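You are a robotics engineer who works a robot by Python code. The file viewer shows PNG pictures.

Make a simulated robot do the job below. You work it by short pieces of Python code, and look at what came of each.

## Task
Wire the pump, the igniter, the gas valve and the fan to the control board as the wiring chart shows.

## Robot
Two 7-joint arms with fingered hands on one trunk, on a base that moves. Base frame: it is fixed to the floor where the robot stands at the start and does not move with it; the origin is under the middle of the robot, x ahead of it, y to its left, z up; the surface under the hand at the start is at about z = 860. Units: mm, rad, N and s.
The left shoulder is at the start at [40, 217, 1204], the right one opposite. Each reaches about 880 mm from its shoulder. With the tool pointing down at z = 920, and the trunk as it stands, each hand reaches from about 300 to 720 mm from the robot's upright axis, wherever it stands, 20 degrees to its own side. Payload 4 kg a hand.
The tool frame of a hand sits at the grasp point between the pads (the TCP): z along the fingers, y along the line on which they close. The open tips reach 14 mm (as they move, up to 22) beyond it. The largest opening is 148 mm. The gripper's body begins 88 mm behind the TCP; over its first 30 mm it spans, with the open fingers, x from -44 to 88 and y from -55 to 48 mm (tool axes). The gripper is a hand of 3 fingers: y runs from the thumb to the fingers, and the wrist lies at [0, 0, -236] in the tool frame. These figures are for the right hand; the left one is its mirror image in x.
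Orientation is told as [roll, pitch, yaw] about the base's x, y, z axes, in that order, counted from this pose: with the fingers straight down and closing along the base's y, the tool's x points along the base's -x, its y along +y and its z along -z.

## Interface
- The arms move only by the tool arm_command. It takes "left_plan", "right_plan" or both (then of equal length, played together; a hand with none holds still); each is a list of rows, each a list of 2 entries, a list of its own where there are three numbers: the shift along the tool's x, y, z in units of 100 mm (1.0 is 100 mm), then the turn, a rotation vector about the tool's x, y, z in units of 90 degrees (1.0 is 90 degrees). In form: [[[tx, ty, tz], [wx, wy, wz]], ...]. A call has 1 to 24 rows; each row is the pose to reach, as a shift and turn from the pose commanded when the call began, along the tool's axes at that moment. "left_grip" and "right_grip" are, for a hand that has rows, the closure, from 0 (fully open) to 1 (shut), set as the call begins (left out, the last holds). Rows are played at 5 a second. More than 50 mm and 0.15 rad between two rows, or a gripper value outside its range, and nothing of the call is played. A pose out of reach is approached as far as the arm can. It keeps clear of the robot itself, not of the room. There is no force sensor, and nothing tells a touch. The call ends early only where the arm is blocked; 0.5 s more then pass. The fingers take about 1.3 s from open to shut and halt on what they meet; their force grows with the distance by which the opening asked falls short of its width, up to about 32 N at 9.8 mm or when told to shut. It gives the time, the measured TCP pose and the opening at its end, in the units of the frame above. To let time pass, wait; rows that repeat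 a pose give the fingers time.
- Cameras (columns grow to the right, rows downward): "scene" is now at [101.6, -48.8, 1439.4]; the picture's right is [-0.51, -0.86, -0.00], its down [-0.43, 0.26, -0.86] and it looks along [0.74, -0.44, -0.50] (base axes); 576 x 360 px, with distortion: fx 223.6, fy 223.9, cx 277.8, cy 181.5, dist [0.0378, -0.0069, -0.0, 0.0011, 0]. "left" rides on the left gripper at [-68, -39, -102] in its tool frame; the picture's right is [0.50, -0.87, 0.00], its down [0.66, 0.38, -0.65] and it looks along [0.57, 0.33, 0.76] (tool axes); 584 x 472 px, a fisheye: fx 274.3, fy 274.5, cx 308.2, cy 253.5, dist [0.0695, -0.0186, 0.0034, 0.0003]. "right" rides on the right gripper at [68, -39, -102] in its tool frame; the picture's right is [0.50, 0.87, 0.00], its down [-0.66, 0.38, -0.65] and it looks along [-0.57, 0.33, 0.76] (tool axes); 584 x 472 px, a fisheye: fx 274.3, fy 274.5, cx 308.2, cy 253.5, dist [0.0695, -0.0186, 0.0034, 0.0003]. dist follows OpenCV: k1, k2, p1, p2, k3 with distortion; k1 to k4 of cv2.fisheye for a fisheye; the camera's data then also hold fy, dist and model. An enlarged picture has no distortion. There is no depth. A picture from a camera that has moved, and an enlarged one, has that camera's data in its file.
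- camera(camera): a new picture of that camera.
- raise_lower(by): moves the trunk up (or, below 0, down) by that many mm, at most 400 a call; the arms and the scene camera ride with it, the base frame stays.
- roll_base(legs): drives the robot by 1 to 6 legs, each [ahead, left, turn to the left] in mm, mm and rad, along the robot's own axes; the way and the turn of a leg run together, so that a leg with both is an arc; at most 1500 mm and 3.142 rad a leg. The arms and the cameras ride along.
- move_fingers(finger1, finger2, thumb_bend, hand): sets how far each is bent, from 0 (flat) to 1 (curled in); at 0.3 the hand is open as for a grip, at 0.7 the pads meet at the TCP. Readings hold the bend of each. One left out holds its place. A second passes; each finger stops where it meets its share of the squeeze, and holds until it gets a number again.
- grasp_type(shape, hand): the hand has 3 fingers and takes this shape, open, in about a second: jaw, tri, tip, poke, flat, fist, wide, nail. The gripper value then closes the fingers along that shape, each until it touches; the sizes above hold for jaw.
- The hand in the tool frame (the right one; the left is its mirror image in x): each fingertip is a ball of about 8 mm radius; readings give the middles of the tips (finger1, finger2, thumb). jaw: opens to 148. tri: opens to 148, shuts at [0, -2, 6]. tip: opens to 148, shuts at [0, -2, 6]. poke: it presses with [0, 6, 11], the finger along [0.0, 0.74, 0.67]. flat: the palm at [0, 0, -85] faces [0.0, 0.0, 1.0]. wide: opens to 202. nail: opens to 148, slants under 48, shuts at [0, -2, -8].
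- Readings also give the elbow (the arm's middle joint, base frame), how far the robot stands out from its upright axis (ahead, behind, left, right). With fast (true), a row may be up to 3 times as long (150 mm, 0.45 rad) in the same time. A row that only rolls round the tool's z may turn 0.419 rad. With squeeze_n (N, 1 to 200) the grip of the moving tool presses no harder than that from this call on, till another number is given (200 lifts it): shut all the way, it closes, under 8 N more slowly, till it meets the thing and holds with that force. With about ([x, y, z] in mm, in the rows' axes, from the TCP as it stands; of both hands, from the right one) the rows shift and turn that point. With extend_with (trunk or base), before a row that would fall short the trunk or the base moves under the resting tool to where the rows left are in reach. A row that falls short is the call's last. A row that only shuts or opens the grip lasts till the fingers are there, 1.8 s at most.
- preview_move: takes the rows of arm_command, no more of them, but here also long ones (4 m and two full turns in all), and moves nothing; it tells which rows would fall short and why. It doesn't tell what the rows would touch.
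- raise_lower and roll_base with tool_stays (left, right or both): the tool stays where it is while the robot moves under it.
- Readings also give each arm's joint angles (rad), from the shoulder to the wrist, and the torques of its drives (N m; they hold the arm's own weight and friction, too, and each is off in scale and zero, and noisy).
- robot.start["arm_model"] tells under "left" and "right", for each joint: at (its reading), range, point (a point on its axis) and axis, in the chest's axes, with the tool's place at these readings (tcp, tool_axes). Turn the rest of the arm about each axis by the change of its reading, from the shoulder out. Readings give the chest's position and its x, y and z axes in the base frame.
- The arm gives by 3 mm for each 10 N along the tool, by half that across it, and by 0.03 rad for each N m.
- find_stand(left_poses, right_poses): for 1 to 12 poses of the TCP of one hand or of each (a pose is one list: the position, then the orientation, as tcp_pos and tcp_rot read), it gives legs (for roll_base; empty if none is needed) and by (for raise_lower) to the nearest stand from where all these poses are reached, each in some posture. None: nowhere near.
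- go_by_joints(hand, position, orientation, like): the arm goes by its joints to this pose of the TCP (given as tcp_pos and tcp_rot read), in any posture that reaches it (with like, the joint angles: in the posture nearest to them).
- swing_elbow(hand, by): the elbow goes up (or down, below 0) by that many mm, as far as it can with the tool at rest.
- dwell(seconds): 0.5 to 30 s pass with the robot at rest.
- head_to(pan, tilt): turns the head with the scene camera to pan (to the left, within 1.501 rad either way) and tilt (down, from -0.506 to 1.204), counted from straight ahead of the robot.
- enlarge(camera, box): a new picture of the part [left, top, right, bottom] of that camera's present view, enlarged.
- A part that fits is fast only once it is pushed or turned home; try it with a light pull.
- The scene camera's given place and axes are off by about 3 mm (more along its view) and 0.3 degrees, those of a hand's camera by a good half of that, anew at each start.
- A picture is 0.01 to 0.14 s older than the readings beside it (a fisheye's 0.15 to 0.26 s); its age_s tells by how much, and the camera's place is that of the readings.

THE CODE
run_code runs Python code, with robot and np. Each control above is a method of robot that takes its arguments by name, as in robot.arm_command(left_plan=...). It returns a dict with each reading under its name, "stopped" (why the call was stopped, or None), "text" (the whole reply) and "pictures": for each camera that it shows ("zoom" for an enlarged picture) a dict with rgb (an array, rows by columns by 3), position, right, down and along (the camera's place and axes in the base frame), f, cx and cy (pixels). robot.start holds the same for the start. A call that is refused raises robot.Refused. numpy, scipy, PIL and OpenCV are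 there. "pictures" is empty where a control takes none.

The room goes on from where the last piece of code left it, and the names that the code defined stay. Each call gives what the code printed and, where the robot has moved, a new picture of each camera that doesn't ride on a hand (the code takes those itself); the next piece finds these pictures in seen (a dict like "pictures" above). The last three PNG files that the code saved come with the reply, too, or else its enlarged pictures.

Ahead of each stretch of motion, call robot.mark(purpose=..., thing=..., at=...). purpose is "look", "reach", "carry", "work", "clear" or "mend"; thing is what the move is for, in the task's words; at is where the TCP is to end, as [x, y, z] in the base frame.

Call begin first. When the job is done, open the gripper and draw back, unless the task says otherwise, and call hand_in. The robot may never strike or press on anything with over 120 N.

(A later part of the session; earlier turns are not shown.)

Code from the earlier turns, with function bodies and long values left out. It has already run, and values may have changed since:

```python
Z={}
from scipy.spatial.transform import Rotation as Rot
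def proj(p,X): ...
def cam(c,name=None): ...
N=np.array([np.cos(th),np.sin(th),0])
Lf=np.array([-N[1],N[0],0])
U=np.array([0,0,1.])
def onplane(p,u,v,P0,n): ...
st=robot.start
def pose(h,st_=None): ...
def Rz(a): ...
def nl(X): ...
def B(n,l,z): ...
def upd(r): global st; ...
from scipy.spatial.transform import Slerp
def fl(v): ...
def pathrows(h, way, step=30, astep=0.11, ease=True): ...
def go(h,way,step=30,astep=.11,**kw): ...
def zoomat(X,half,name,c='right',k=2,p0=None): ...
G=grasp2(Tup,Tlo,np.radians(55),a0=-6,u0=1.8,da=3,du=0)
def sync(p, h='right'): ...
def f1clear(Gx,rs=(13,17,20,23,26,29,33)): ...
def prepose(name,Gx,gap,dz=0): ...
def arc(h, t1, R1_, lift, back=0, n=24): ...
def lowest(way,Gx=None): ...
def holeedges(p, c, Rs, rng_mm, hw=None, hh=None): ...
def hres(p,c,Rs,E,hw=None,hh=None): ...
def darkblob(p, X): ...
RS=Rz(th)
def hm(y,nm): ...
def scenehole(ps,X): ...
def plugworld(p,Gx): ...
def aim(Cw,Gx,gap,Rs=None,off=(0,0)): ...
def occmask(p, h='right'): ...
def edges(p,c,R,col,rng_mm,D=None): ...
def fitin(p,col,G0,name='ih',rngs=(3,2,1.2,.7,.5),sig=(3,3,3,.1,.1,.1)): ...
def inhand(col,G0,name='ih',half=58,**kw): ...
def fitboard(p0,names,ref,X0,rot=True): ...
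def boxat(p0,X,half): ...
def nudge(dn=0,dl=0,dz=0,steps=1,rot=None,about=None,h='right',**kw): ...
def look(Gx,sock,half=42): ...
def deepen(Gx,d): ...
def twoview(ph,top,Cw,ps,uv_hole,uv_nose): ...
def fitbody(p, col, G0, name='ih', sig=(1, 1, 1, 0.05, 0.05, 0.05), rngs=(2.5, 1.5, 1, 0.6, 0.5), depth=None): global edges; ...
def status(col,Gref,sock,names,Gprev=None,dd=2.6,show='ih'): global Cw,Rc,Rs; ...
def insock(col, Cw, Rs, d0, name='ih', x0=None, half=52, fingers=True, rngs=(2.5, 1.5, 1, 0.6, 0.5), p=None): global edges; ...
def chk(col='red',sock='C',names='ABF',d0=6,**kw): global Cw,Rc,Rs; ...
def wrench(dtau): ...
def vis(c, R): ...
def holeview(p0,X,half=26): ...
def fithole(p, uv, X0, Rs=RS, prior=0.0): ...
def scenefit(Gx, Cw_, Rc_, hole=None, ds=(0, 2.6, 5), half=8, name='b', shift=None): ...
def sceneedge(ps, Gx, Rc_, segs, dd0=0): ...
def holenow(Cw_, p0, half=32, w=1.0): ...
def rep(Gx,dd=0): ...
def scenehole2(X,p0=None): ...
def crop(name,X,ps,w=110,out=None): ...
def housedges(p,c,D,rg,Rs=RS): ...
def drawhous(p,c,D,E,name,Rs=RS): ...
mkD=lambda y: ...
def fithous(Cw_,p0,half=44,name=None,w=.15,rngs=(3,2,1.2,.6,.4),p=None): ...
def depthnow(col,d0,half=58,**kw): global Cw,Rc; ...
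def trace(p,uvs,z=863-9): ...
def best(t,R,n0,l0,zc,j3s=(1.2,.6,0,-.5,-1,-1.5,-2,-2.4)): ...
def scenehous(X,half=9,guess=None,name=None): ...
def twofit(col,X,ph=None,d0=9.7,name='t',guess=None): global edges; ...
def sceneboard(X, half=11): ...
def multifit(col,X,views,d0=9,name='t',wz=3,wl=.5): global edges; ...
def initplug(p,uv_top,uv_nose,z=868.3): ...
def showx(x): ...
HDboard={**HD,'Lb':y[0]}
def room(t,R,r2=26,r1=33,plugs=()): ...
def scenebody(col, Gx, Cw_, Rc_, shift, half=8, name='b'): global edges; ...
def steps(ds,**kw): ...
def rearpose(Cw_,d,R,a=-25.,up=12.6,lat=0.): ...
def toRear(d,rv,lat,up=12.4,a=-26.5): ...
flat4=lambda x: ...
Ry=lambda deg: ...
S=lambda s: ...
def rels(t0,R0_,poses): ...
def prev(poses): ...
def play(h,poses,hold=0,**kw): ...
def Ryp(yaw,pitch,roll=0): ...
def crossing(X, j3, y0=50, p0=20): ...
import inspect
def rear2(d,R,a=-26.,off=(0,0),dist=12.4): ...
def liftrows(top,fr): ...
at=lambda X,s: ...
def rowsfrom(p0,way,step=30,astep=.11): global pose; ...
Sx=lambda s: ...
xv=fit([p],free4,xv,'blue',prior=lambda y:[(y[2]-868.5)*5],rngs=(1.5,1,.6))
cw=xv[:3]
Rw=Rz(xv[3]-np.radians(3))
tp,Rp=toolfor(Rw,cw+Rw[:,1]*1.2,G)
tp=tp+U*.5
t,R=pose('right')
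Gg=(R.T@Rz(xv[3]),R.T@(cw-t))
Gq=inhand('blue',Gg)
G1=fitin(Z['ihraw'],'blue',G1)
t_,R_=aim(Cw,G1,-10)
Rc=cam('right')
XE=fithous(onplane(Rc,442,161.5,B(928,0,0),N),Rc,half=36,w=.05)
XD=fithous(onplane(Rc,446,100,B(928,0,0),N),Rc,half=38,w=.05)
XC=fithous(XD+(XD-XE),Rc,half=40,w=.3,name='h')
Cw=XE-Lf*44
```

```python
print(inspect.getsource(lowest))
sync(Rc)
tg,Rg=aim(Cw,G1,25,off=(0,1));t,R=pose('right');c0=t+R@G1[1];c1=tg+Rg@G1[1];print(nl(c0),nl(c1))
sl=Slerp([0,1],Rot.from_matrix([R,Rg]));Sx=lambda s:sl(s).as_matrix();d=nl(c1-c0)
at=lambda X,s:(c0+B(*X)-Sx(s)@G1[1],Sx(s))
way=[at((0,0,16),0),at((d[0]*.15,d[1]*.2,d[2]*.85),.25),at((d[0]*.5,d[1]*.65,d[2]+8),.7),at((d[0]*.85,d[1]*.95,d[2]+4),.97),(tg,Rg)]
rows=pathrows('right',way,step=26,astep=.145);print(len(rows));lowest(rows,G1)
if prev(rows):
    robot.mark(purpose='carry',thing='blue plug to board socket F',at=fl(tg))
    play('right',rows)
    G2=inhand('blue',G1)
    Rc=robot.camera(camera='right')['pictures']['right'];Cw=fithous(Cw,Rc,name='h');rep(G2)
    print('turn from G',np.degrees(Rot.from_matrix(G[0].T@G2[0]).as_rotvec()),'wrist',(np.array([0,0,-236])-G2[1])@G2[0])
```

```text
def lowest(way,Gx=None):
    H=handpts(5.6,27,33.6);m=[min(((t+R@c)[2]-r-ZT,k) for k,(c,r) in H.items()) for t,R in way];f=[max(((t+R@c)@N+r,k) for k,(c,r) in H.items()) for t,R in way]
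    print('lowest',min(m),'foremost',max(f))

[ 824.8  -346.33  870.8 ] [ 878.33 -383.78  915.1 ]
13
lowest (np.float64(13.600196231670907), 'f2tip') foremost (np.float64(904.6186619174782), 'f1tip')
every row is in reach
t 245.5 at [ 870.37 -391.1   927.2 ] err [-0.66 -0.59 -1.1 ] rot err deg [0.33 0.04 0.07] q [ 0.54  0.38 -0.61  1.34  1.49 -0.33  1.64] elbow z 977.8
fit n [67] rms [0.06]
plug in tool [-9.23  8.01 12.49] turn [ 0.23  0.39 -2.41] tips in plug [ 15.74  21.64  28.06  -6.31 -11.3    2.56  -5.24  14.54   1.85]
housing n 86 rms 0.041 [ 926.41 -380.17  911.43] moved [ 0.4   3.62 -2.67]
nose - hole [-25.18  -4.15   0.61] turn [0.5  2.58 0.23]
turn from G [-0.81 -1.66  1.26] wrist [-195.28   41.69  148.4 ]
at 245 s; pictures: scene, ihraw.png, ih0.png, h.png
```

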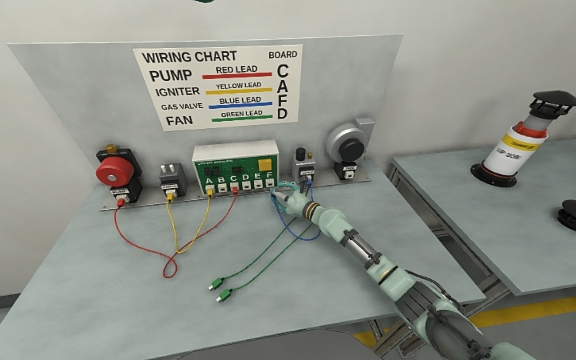

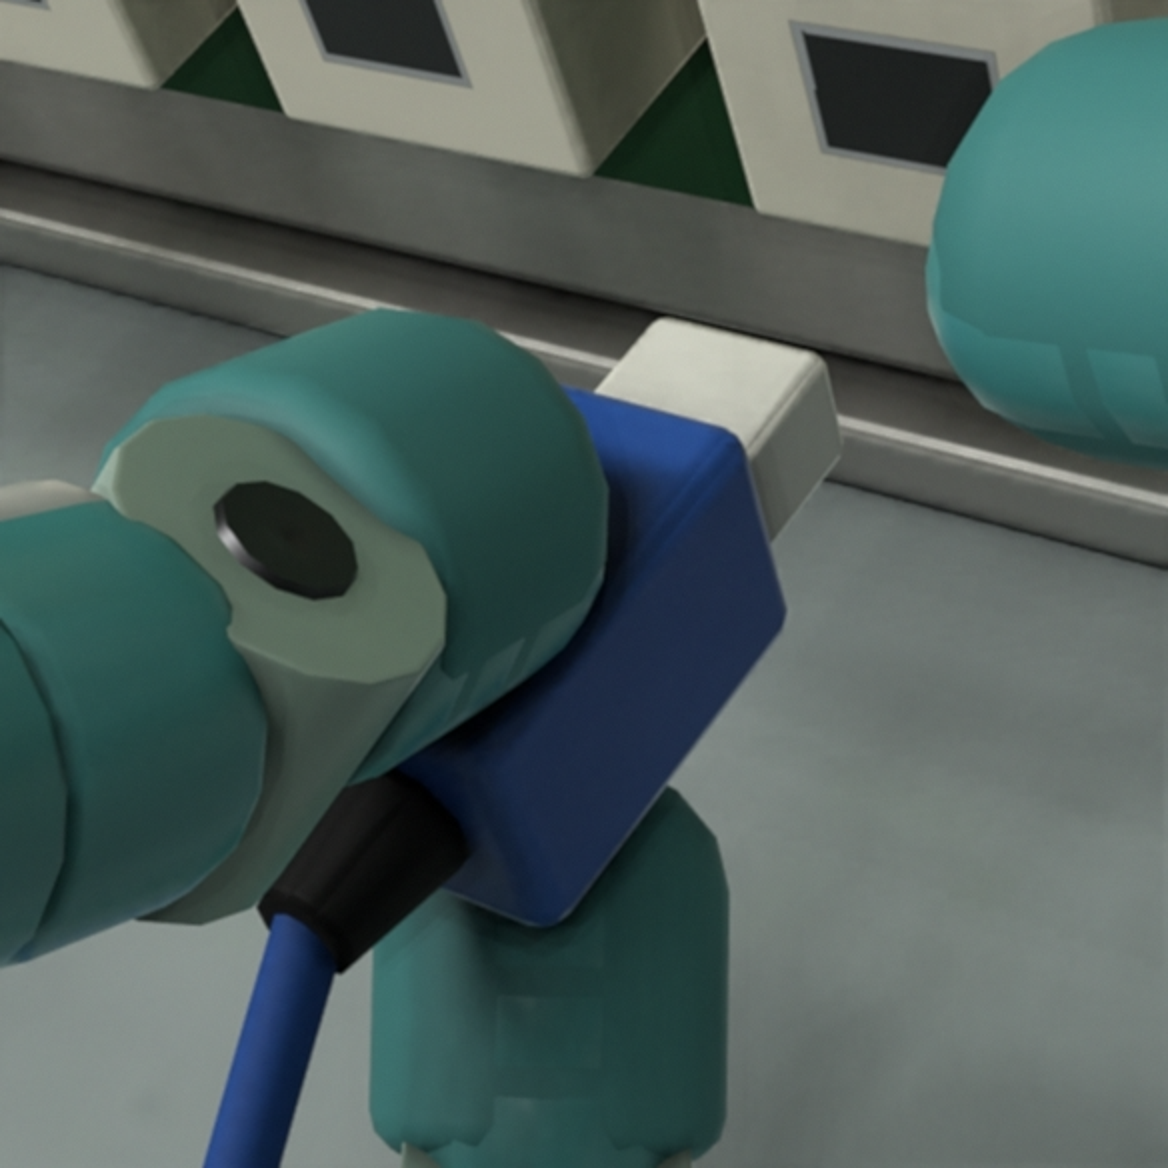

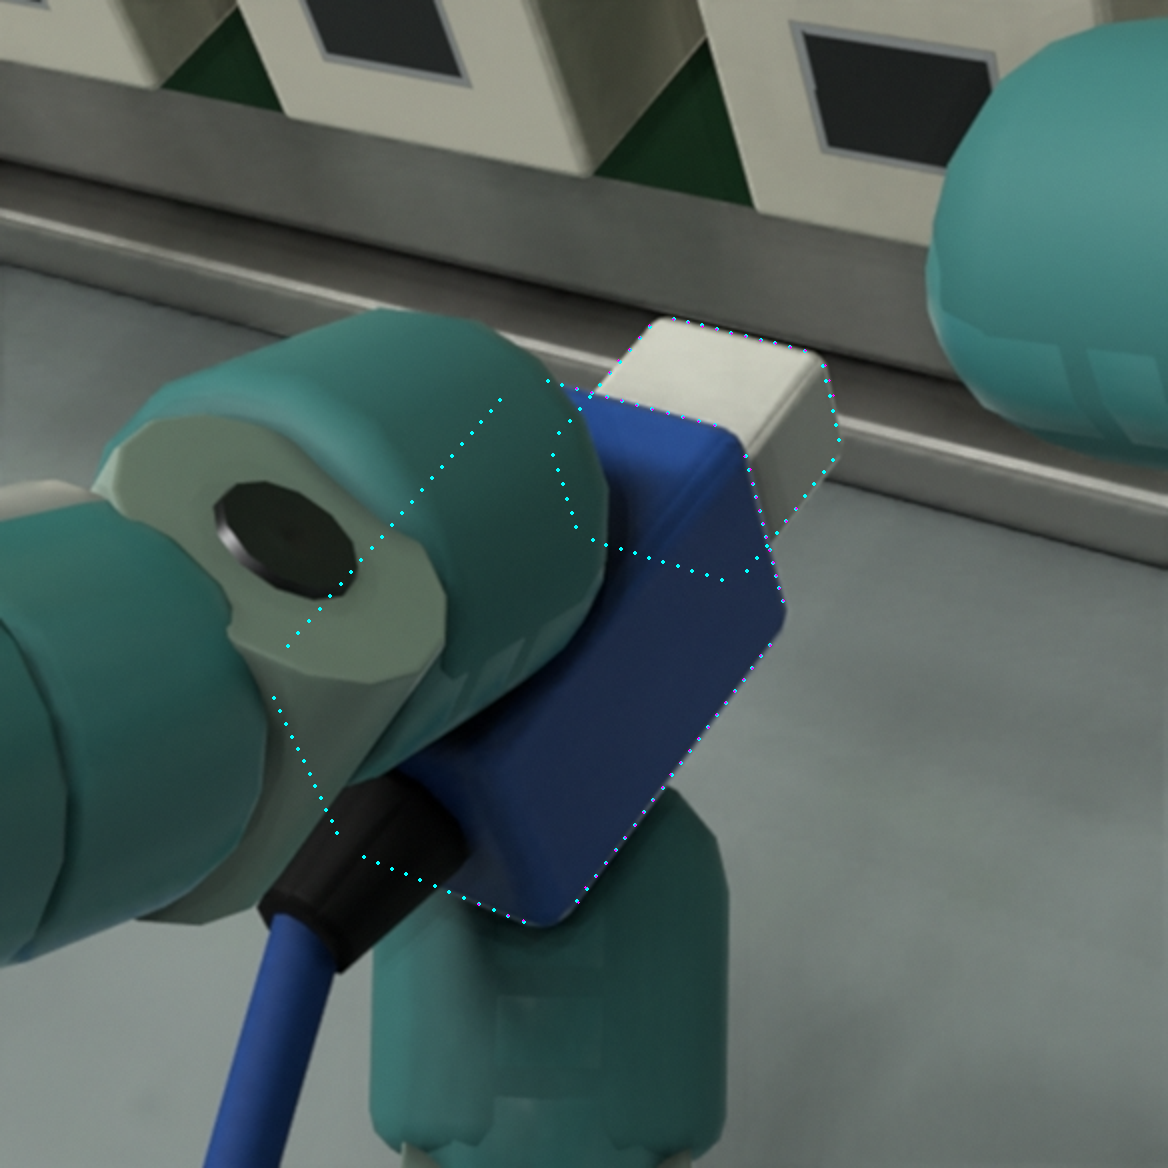

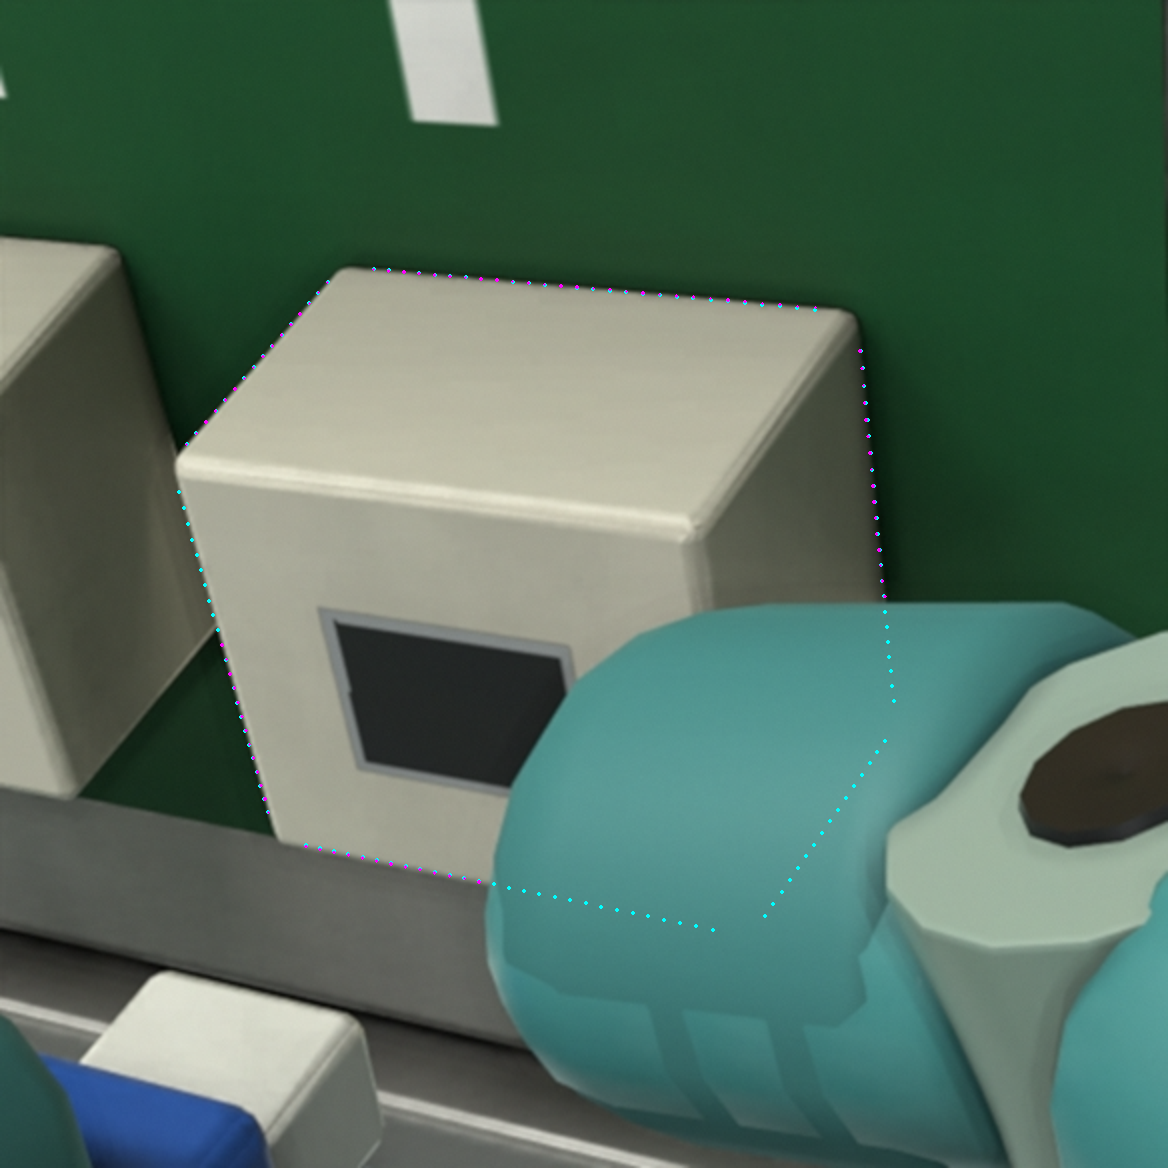

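```python
sync(Rc)
steps([(6,2.5,-.3),(14,4,-.6),(20.5,4.15,-.6),(23,4.15,-.6)])
G3=inhand('blue',G2)
Rc=robot.camera(camera='right')['pictures']['right'];Cw=fithous(Cw,Rc,name='h');e=rep(G3);Ch=holenow(Cw,Rc,w=.01)
tq0=np.array(st['right_joint torques'])
ps=cam('scene');pa=zoomat(Cw-N*10,10,'b','scene',p0=ps)
```

```text
t 246.7 at [ 893.07 -386.88  926.2 ] err [-0.9   0.77 -0.14] rot err deg [ 0.03 -0.03  0.24] q [ 0.59  0.33 -0.6   1.22  1.65 -0.36  1.47] elbow z 983.1
fit n [71] rms [0.08]
plug in tool [-9.36  8.1  12.63] turn [-0.43 -0.42  0.45] tips in plug [ 16.03  21.49  28.19  -6.47 -11.09   2.61  -5.19  14.74   2.09]
housing n 71 rms 0.046 [ 927.12 -380.06  912.11] moved [0.71 0.1  0.68]
nose - hole [-3.21  0.94 -1.32] turn [ 0.11  2.14 -0.12]
hole {'l': 9, 'r': 11, 't': 11, 'b': 3} rms 0.061 [ 927.15 -380.21  912.14] moved [ 0.03 -0.15  0.03]
at 247 s; pictures: scene, h.png, scene.png, b.png
```

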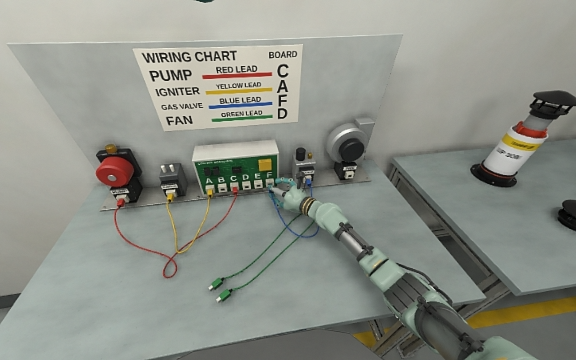

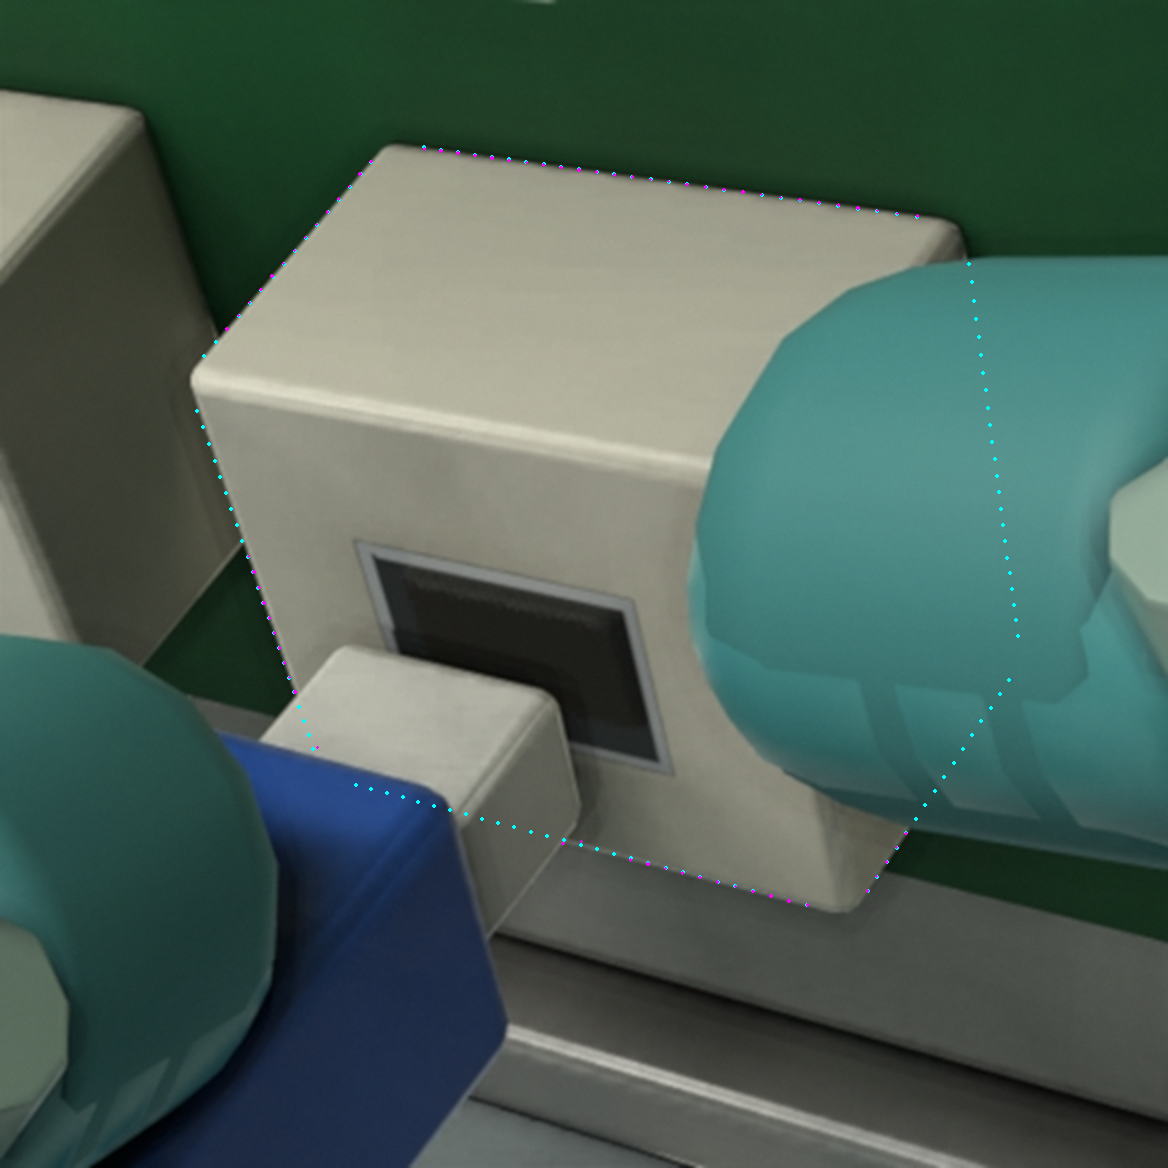

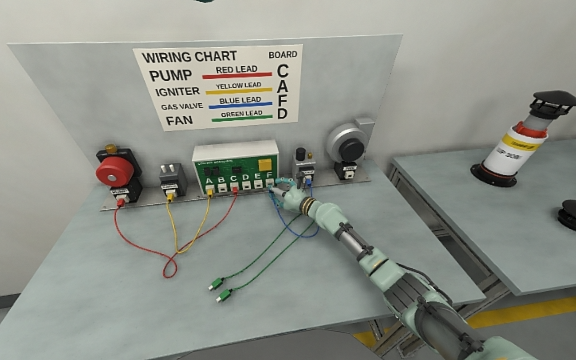

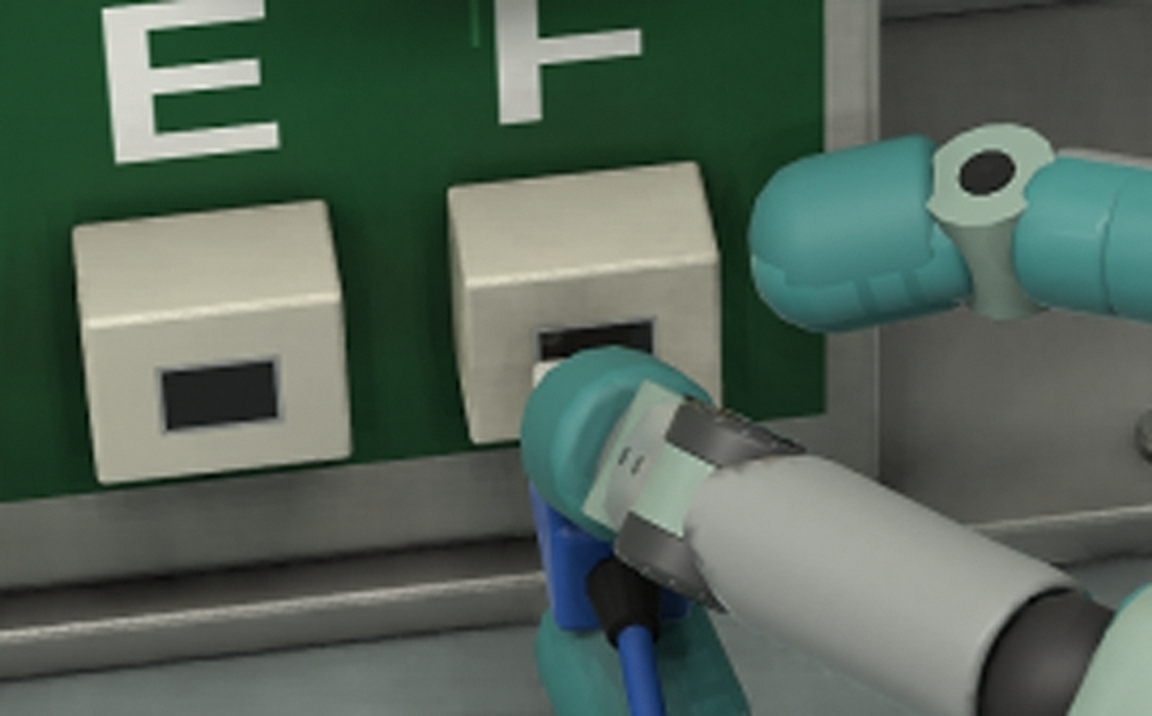

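```python
steps([(.9,-.9,1.2),(2.2,-1.15,1.55)])
G3=inhand('blue',G3)
Rc=robot.camera(camera='right')['pictures']['right'];Cw=fithous(Cw,Rc,name='h');e=rep(G3)
pa=zoomat(Cw-N*4,7,'b','scene',p0=ps)
```

```text
t 247.4 at [ 894.95 -387.7   928.2 ] err [-0.32  0.33  0.45] rot err deg [0. 0. 0.] q [ 0.59  0.33 -0.59  1.22  1.65 -0.36  1.46] elbow z 986.9
fit n [74] rms [0.07]
plug in tool [-9.31  8.06 12.57] turn [-0.28 -0.17 -0.24] tips in plug [ 16.06  21.35  28.22  -6.37 -11.2    2.54  -5.21  14.64   2.14]
housing n 69 rms 0.058 [ 927.22 -379.9   912.33] moved [0.1  0.17 0.22]
nose - hole [-1.17  0.01  0.38] turn [-0.17  2.41 -0.27]
at 247 s; pictures: scene, ih0.png, h.png, b.png
```

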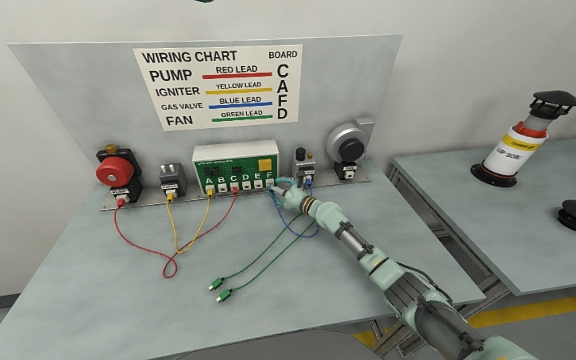

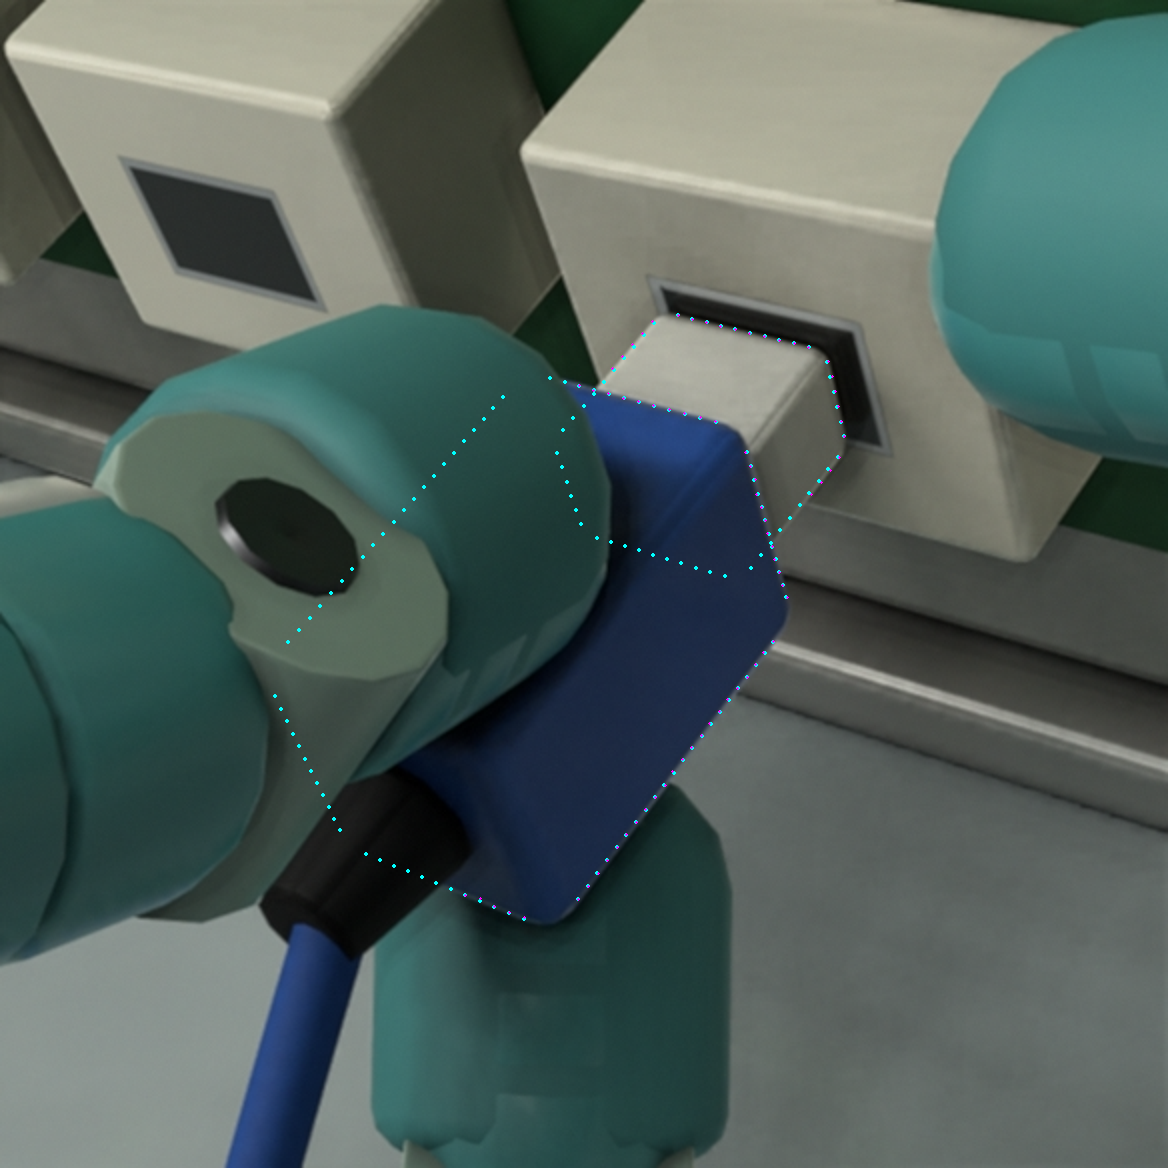

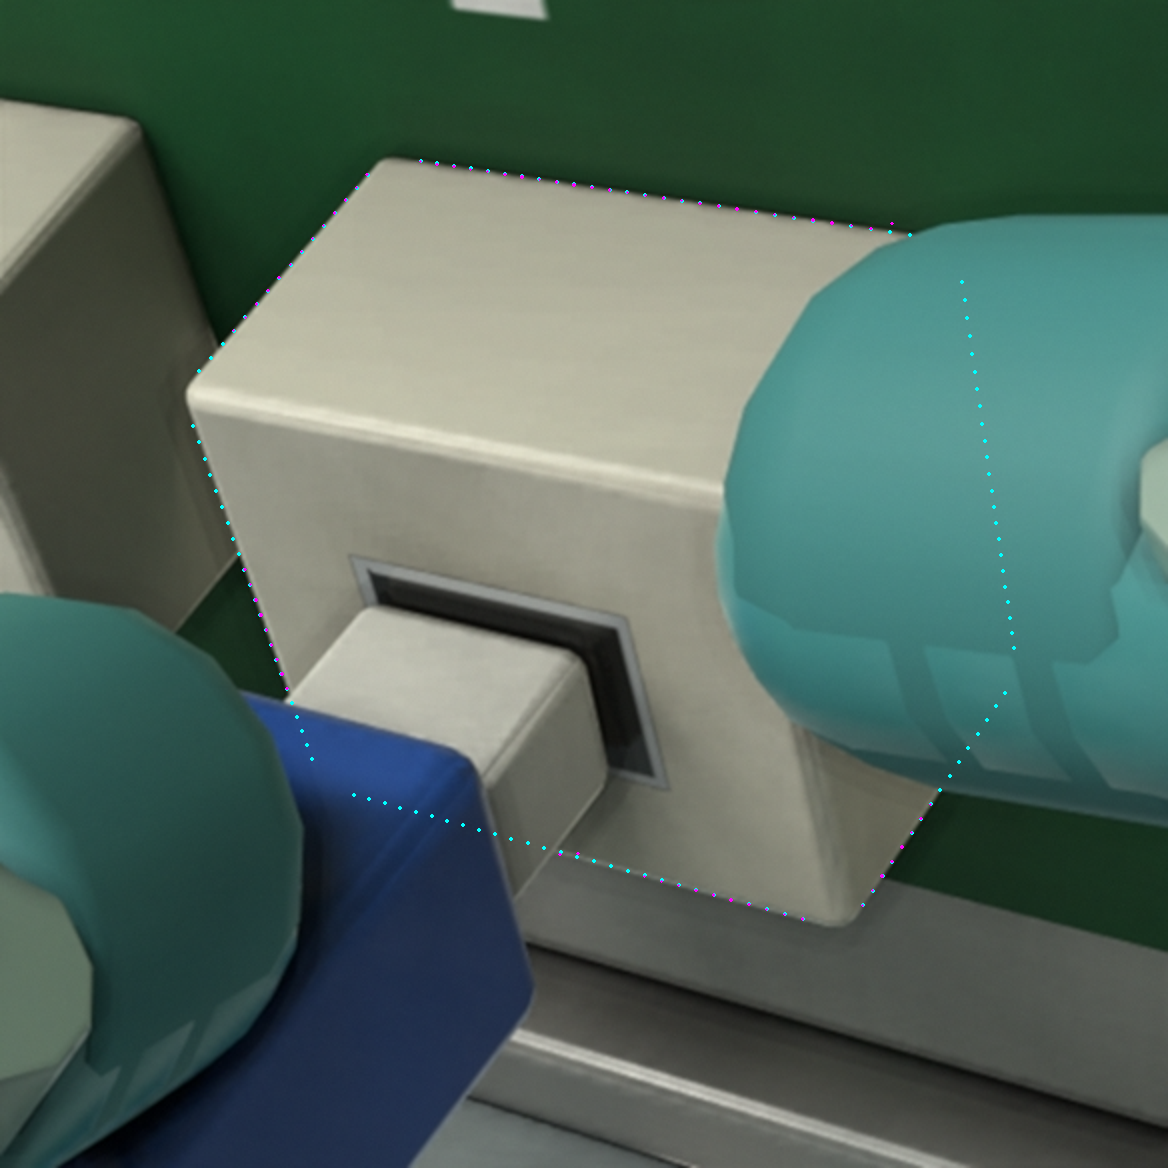

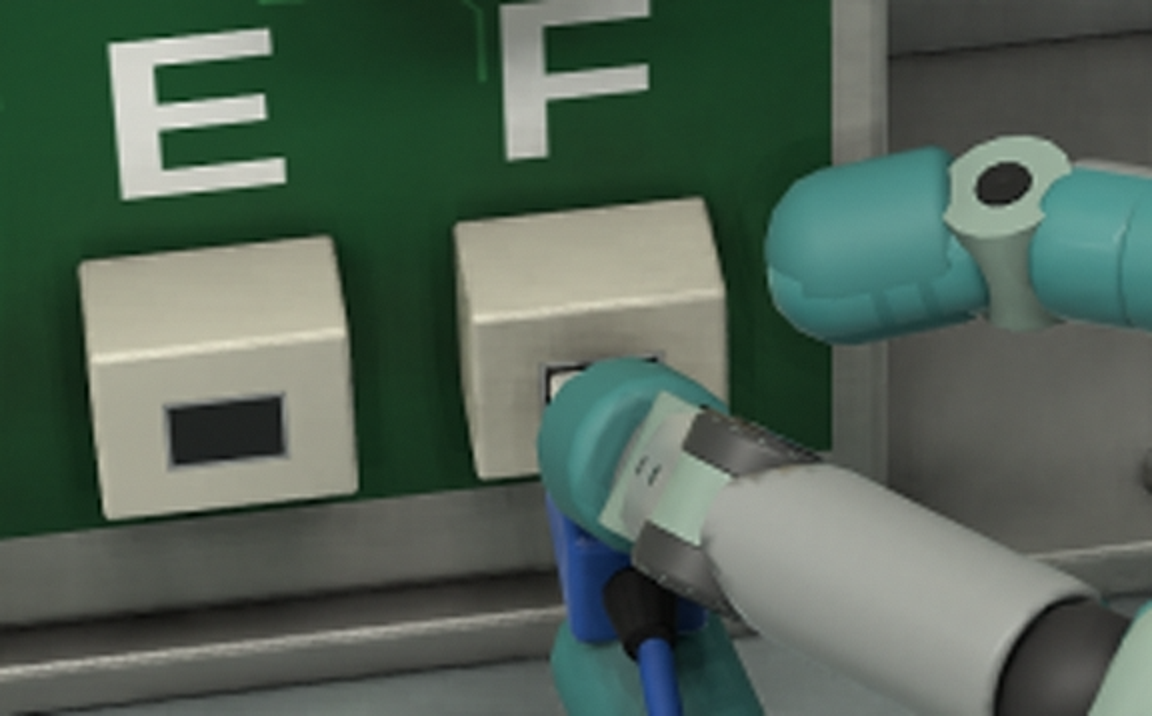

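```python
robot.mark(purpose='work',thing='blue plug into board socket F',at=fl(pose('right')[0]+B(17,0,-.5)))
steps([(1.5,0,-.3),(3.3,0,-.35),(5,0,-.4)])
upd(robot.move_fingers(finger2=0.82,thumb_bend=0.76,hand='right'));print(st['right_bend'])
steps([(2,0,0),(4.5,0,-.1),(7,0,-.2)])
print('F',wrench(np.array(st['right_joint torques'])-tq0))
x,Gi=depthnow('blue',5.5)
```

```text
t 248.4 at [ 898.51 -388.45  927.4 ] err [-1.44 -0.76 -0.4 ] rot err deg [-0.09  0.05 -0.14] q [ 0.6   0.32 -0.58  1.19  1.68 -0.38  1.43] elbow z 986.1
[0.57, 0.6, 0.69]
t 250.3 at [ 905.95 -387.62  927.5 ] err [-0.82  0.81  1.9 ] rot err deg [ 0.06 -0.11  0.06] q [ 0.62  0.3  -0.57  1.15  1.72 -0.4   1.39] elbow z 988.3
F [7.82 0.22 1.7 ]
housing n 67 rms 0.047 [ 927.85 -379.01  911.58] moved [ 0.63  0.89 -0.76]
fit n [40] rms [0.06]
depth 3.0 off [-0.12  0.01] turn [ 2.09 -1.55  1.98] tips (a,up,right) [ 21.89  21.78  27.7   -0.31 -10.54  -1.03  -4.1   15.76   7.51]
at 250 s; pictures: scene, h.png, araw.png, a0.png
```

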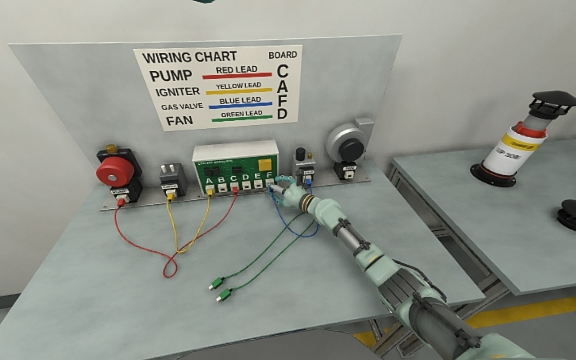

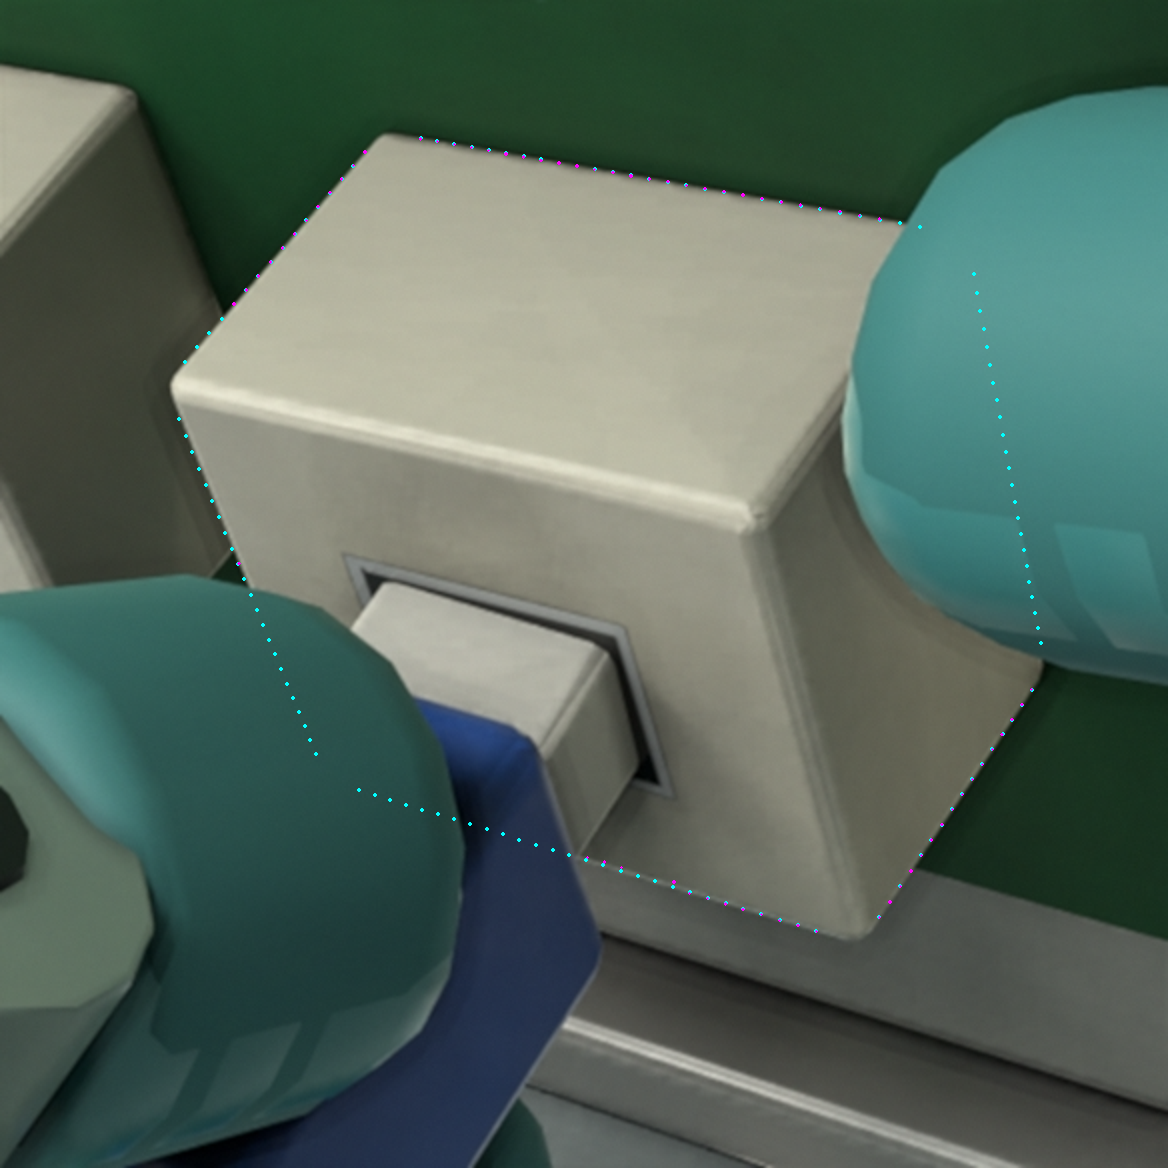

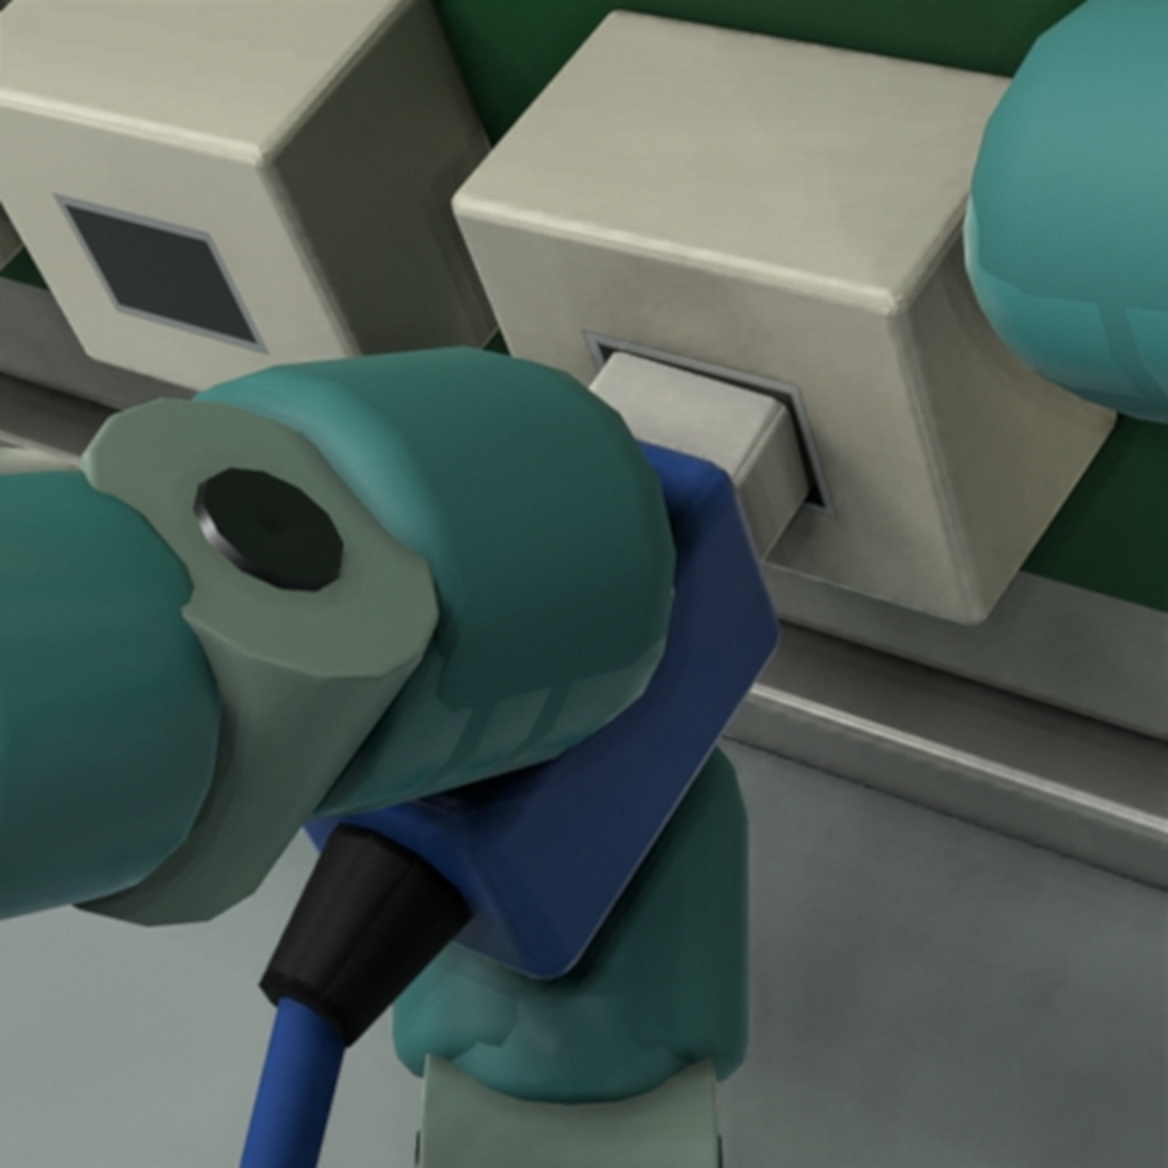

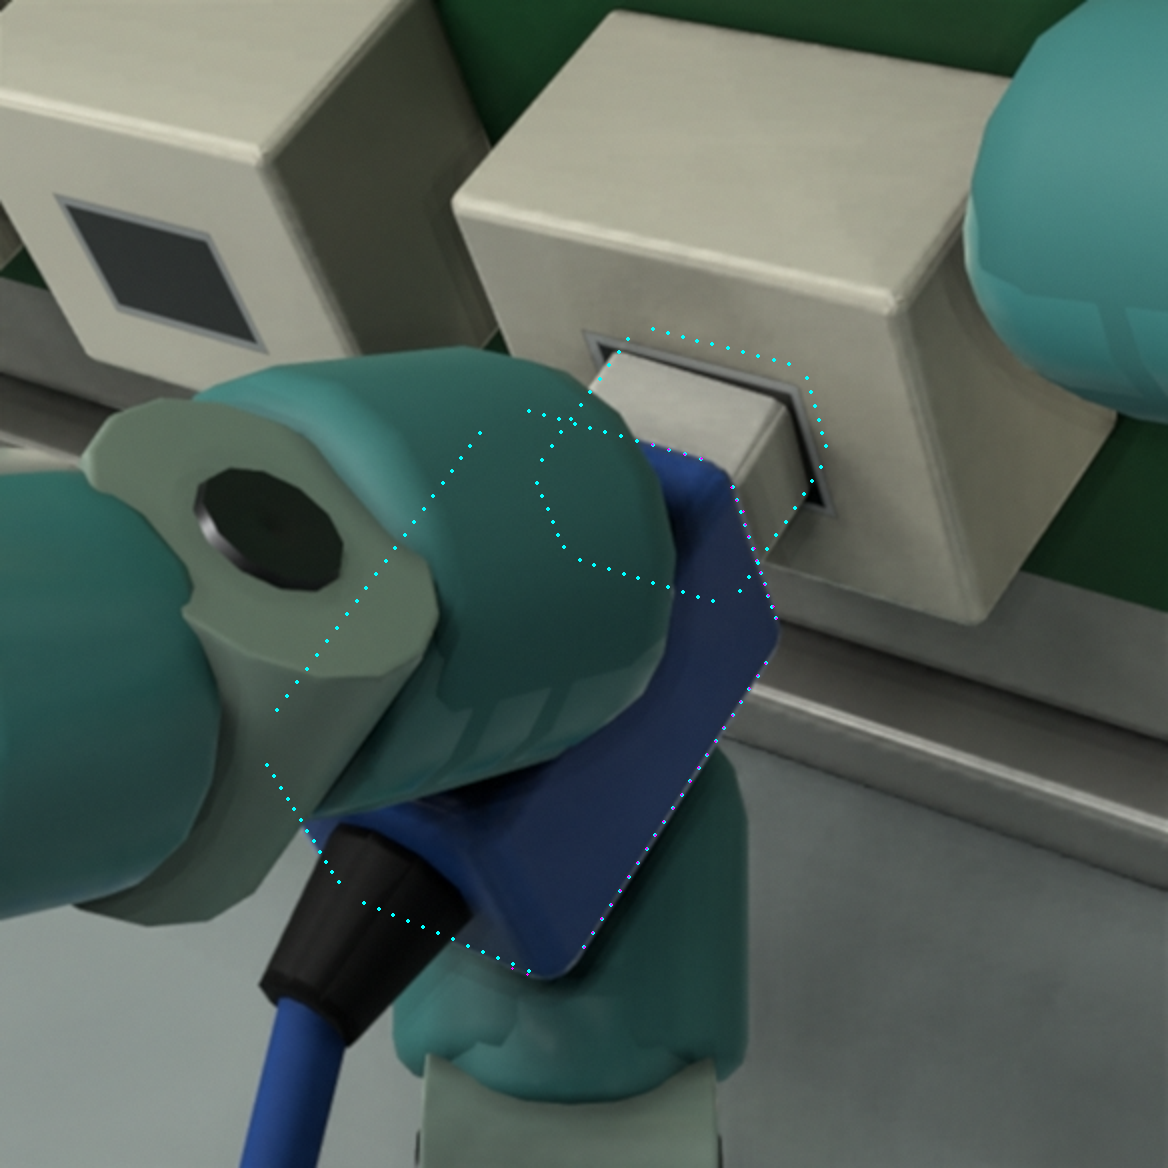

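```python
nudge(3,.3,0,steps=3,rot=(-8,0,0),about=Gi[1])
print('F',wrench(np.array(st['right_joint torques'])-tq0),st['right_bend'])
x,Gi=depthnow('blue',5)
```

```text
t 251.5 at [ 907.65 -385.53  928.6 ] err [-1.3  -0.33  0.27] rot err deg [-0.11  0.18 -0.09] q [ 0.67  0.35 -0.69  1.21  1.34 -0.37  1.75] elbow z 1002.5
F [10.    0.69  0.31] [0.57, 0.59, 0.82]
housing n 72 rms 0.042 [ 927.08 -380.36  911.81] moved [-0.77 -1.35  0.23]
fit n [36] rms [0.04]
depth 4.6 off [-0.16  0.  ] turn [ 2.45 -2.7  -2.6 ] tips (a,up,right) [ 27.02  26.51  23.1    0.58 -10.07  -0.94  -0.68  18.33   6.23]
at 251 s; pictures: scene, h.png, araw.png, a0.png
```

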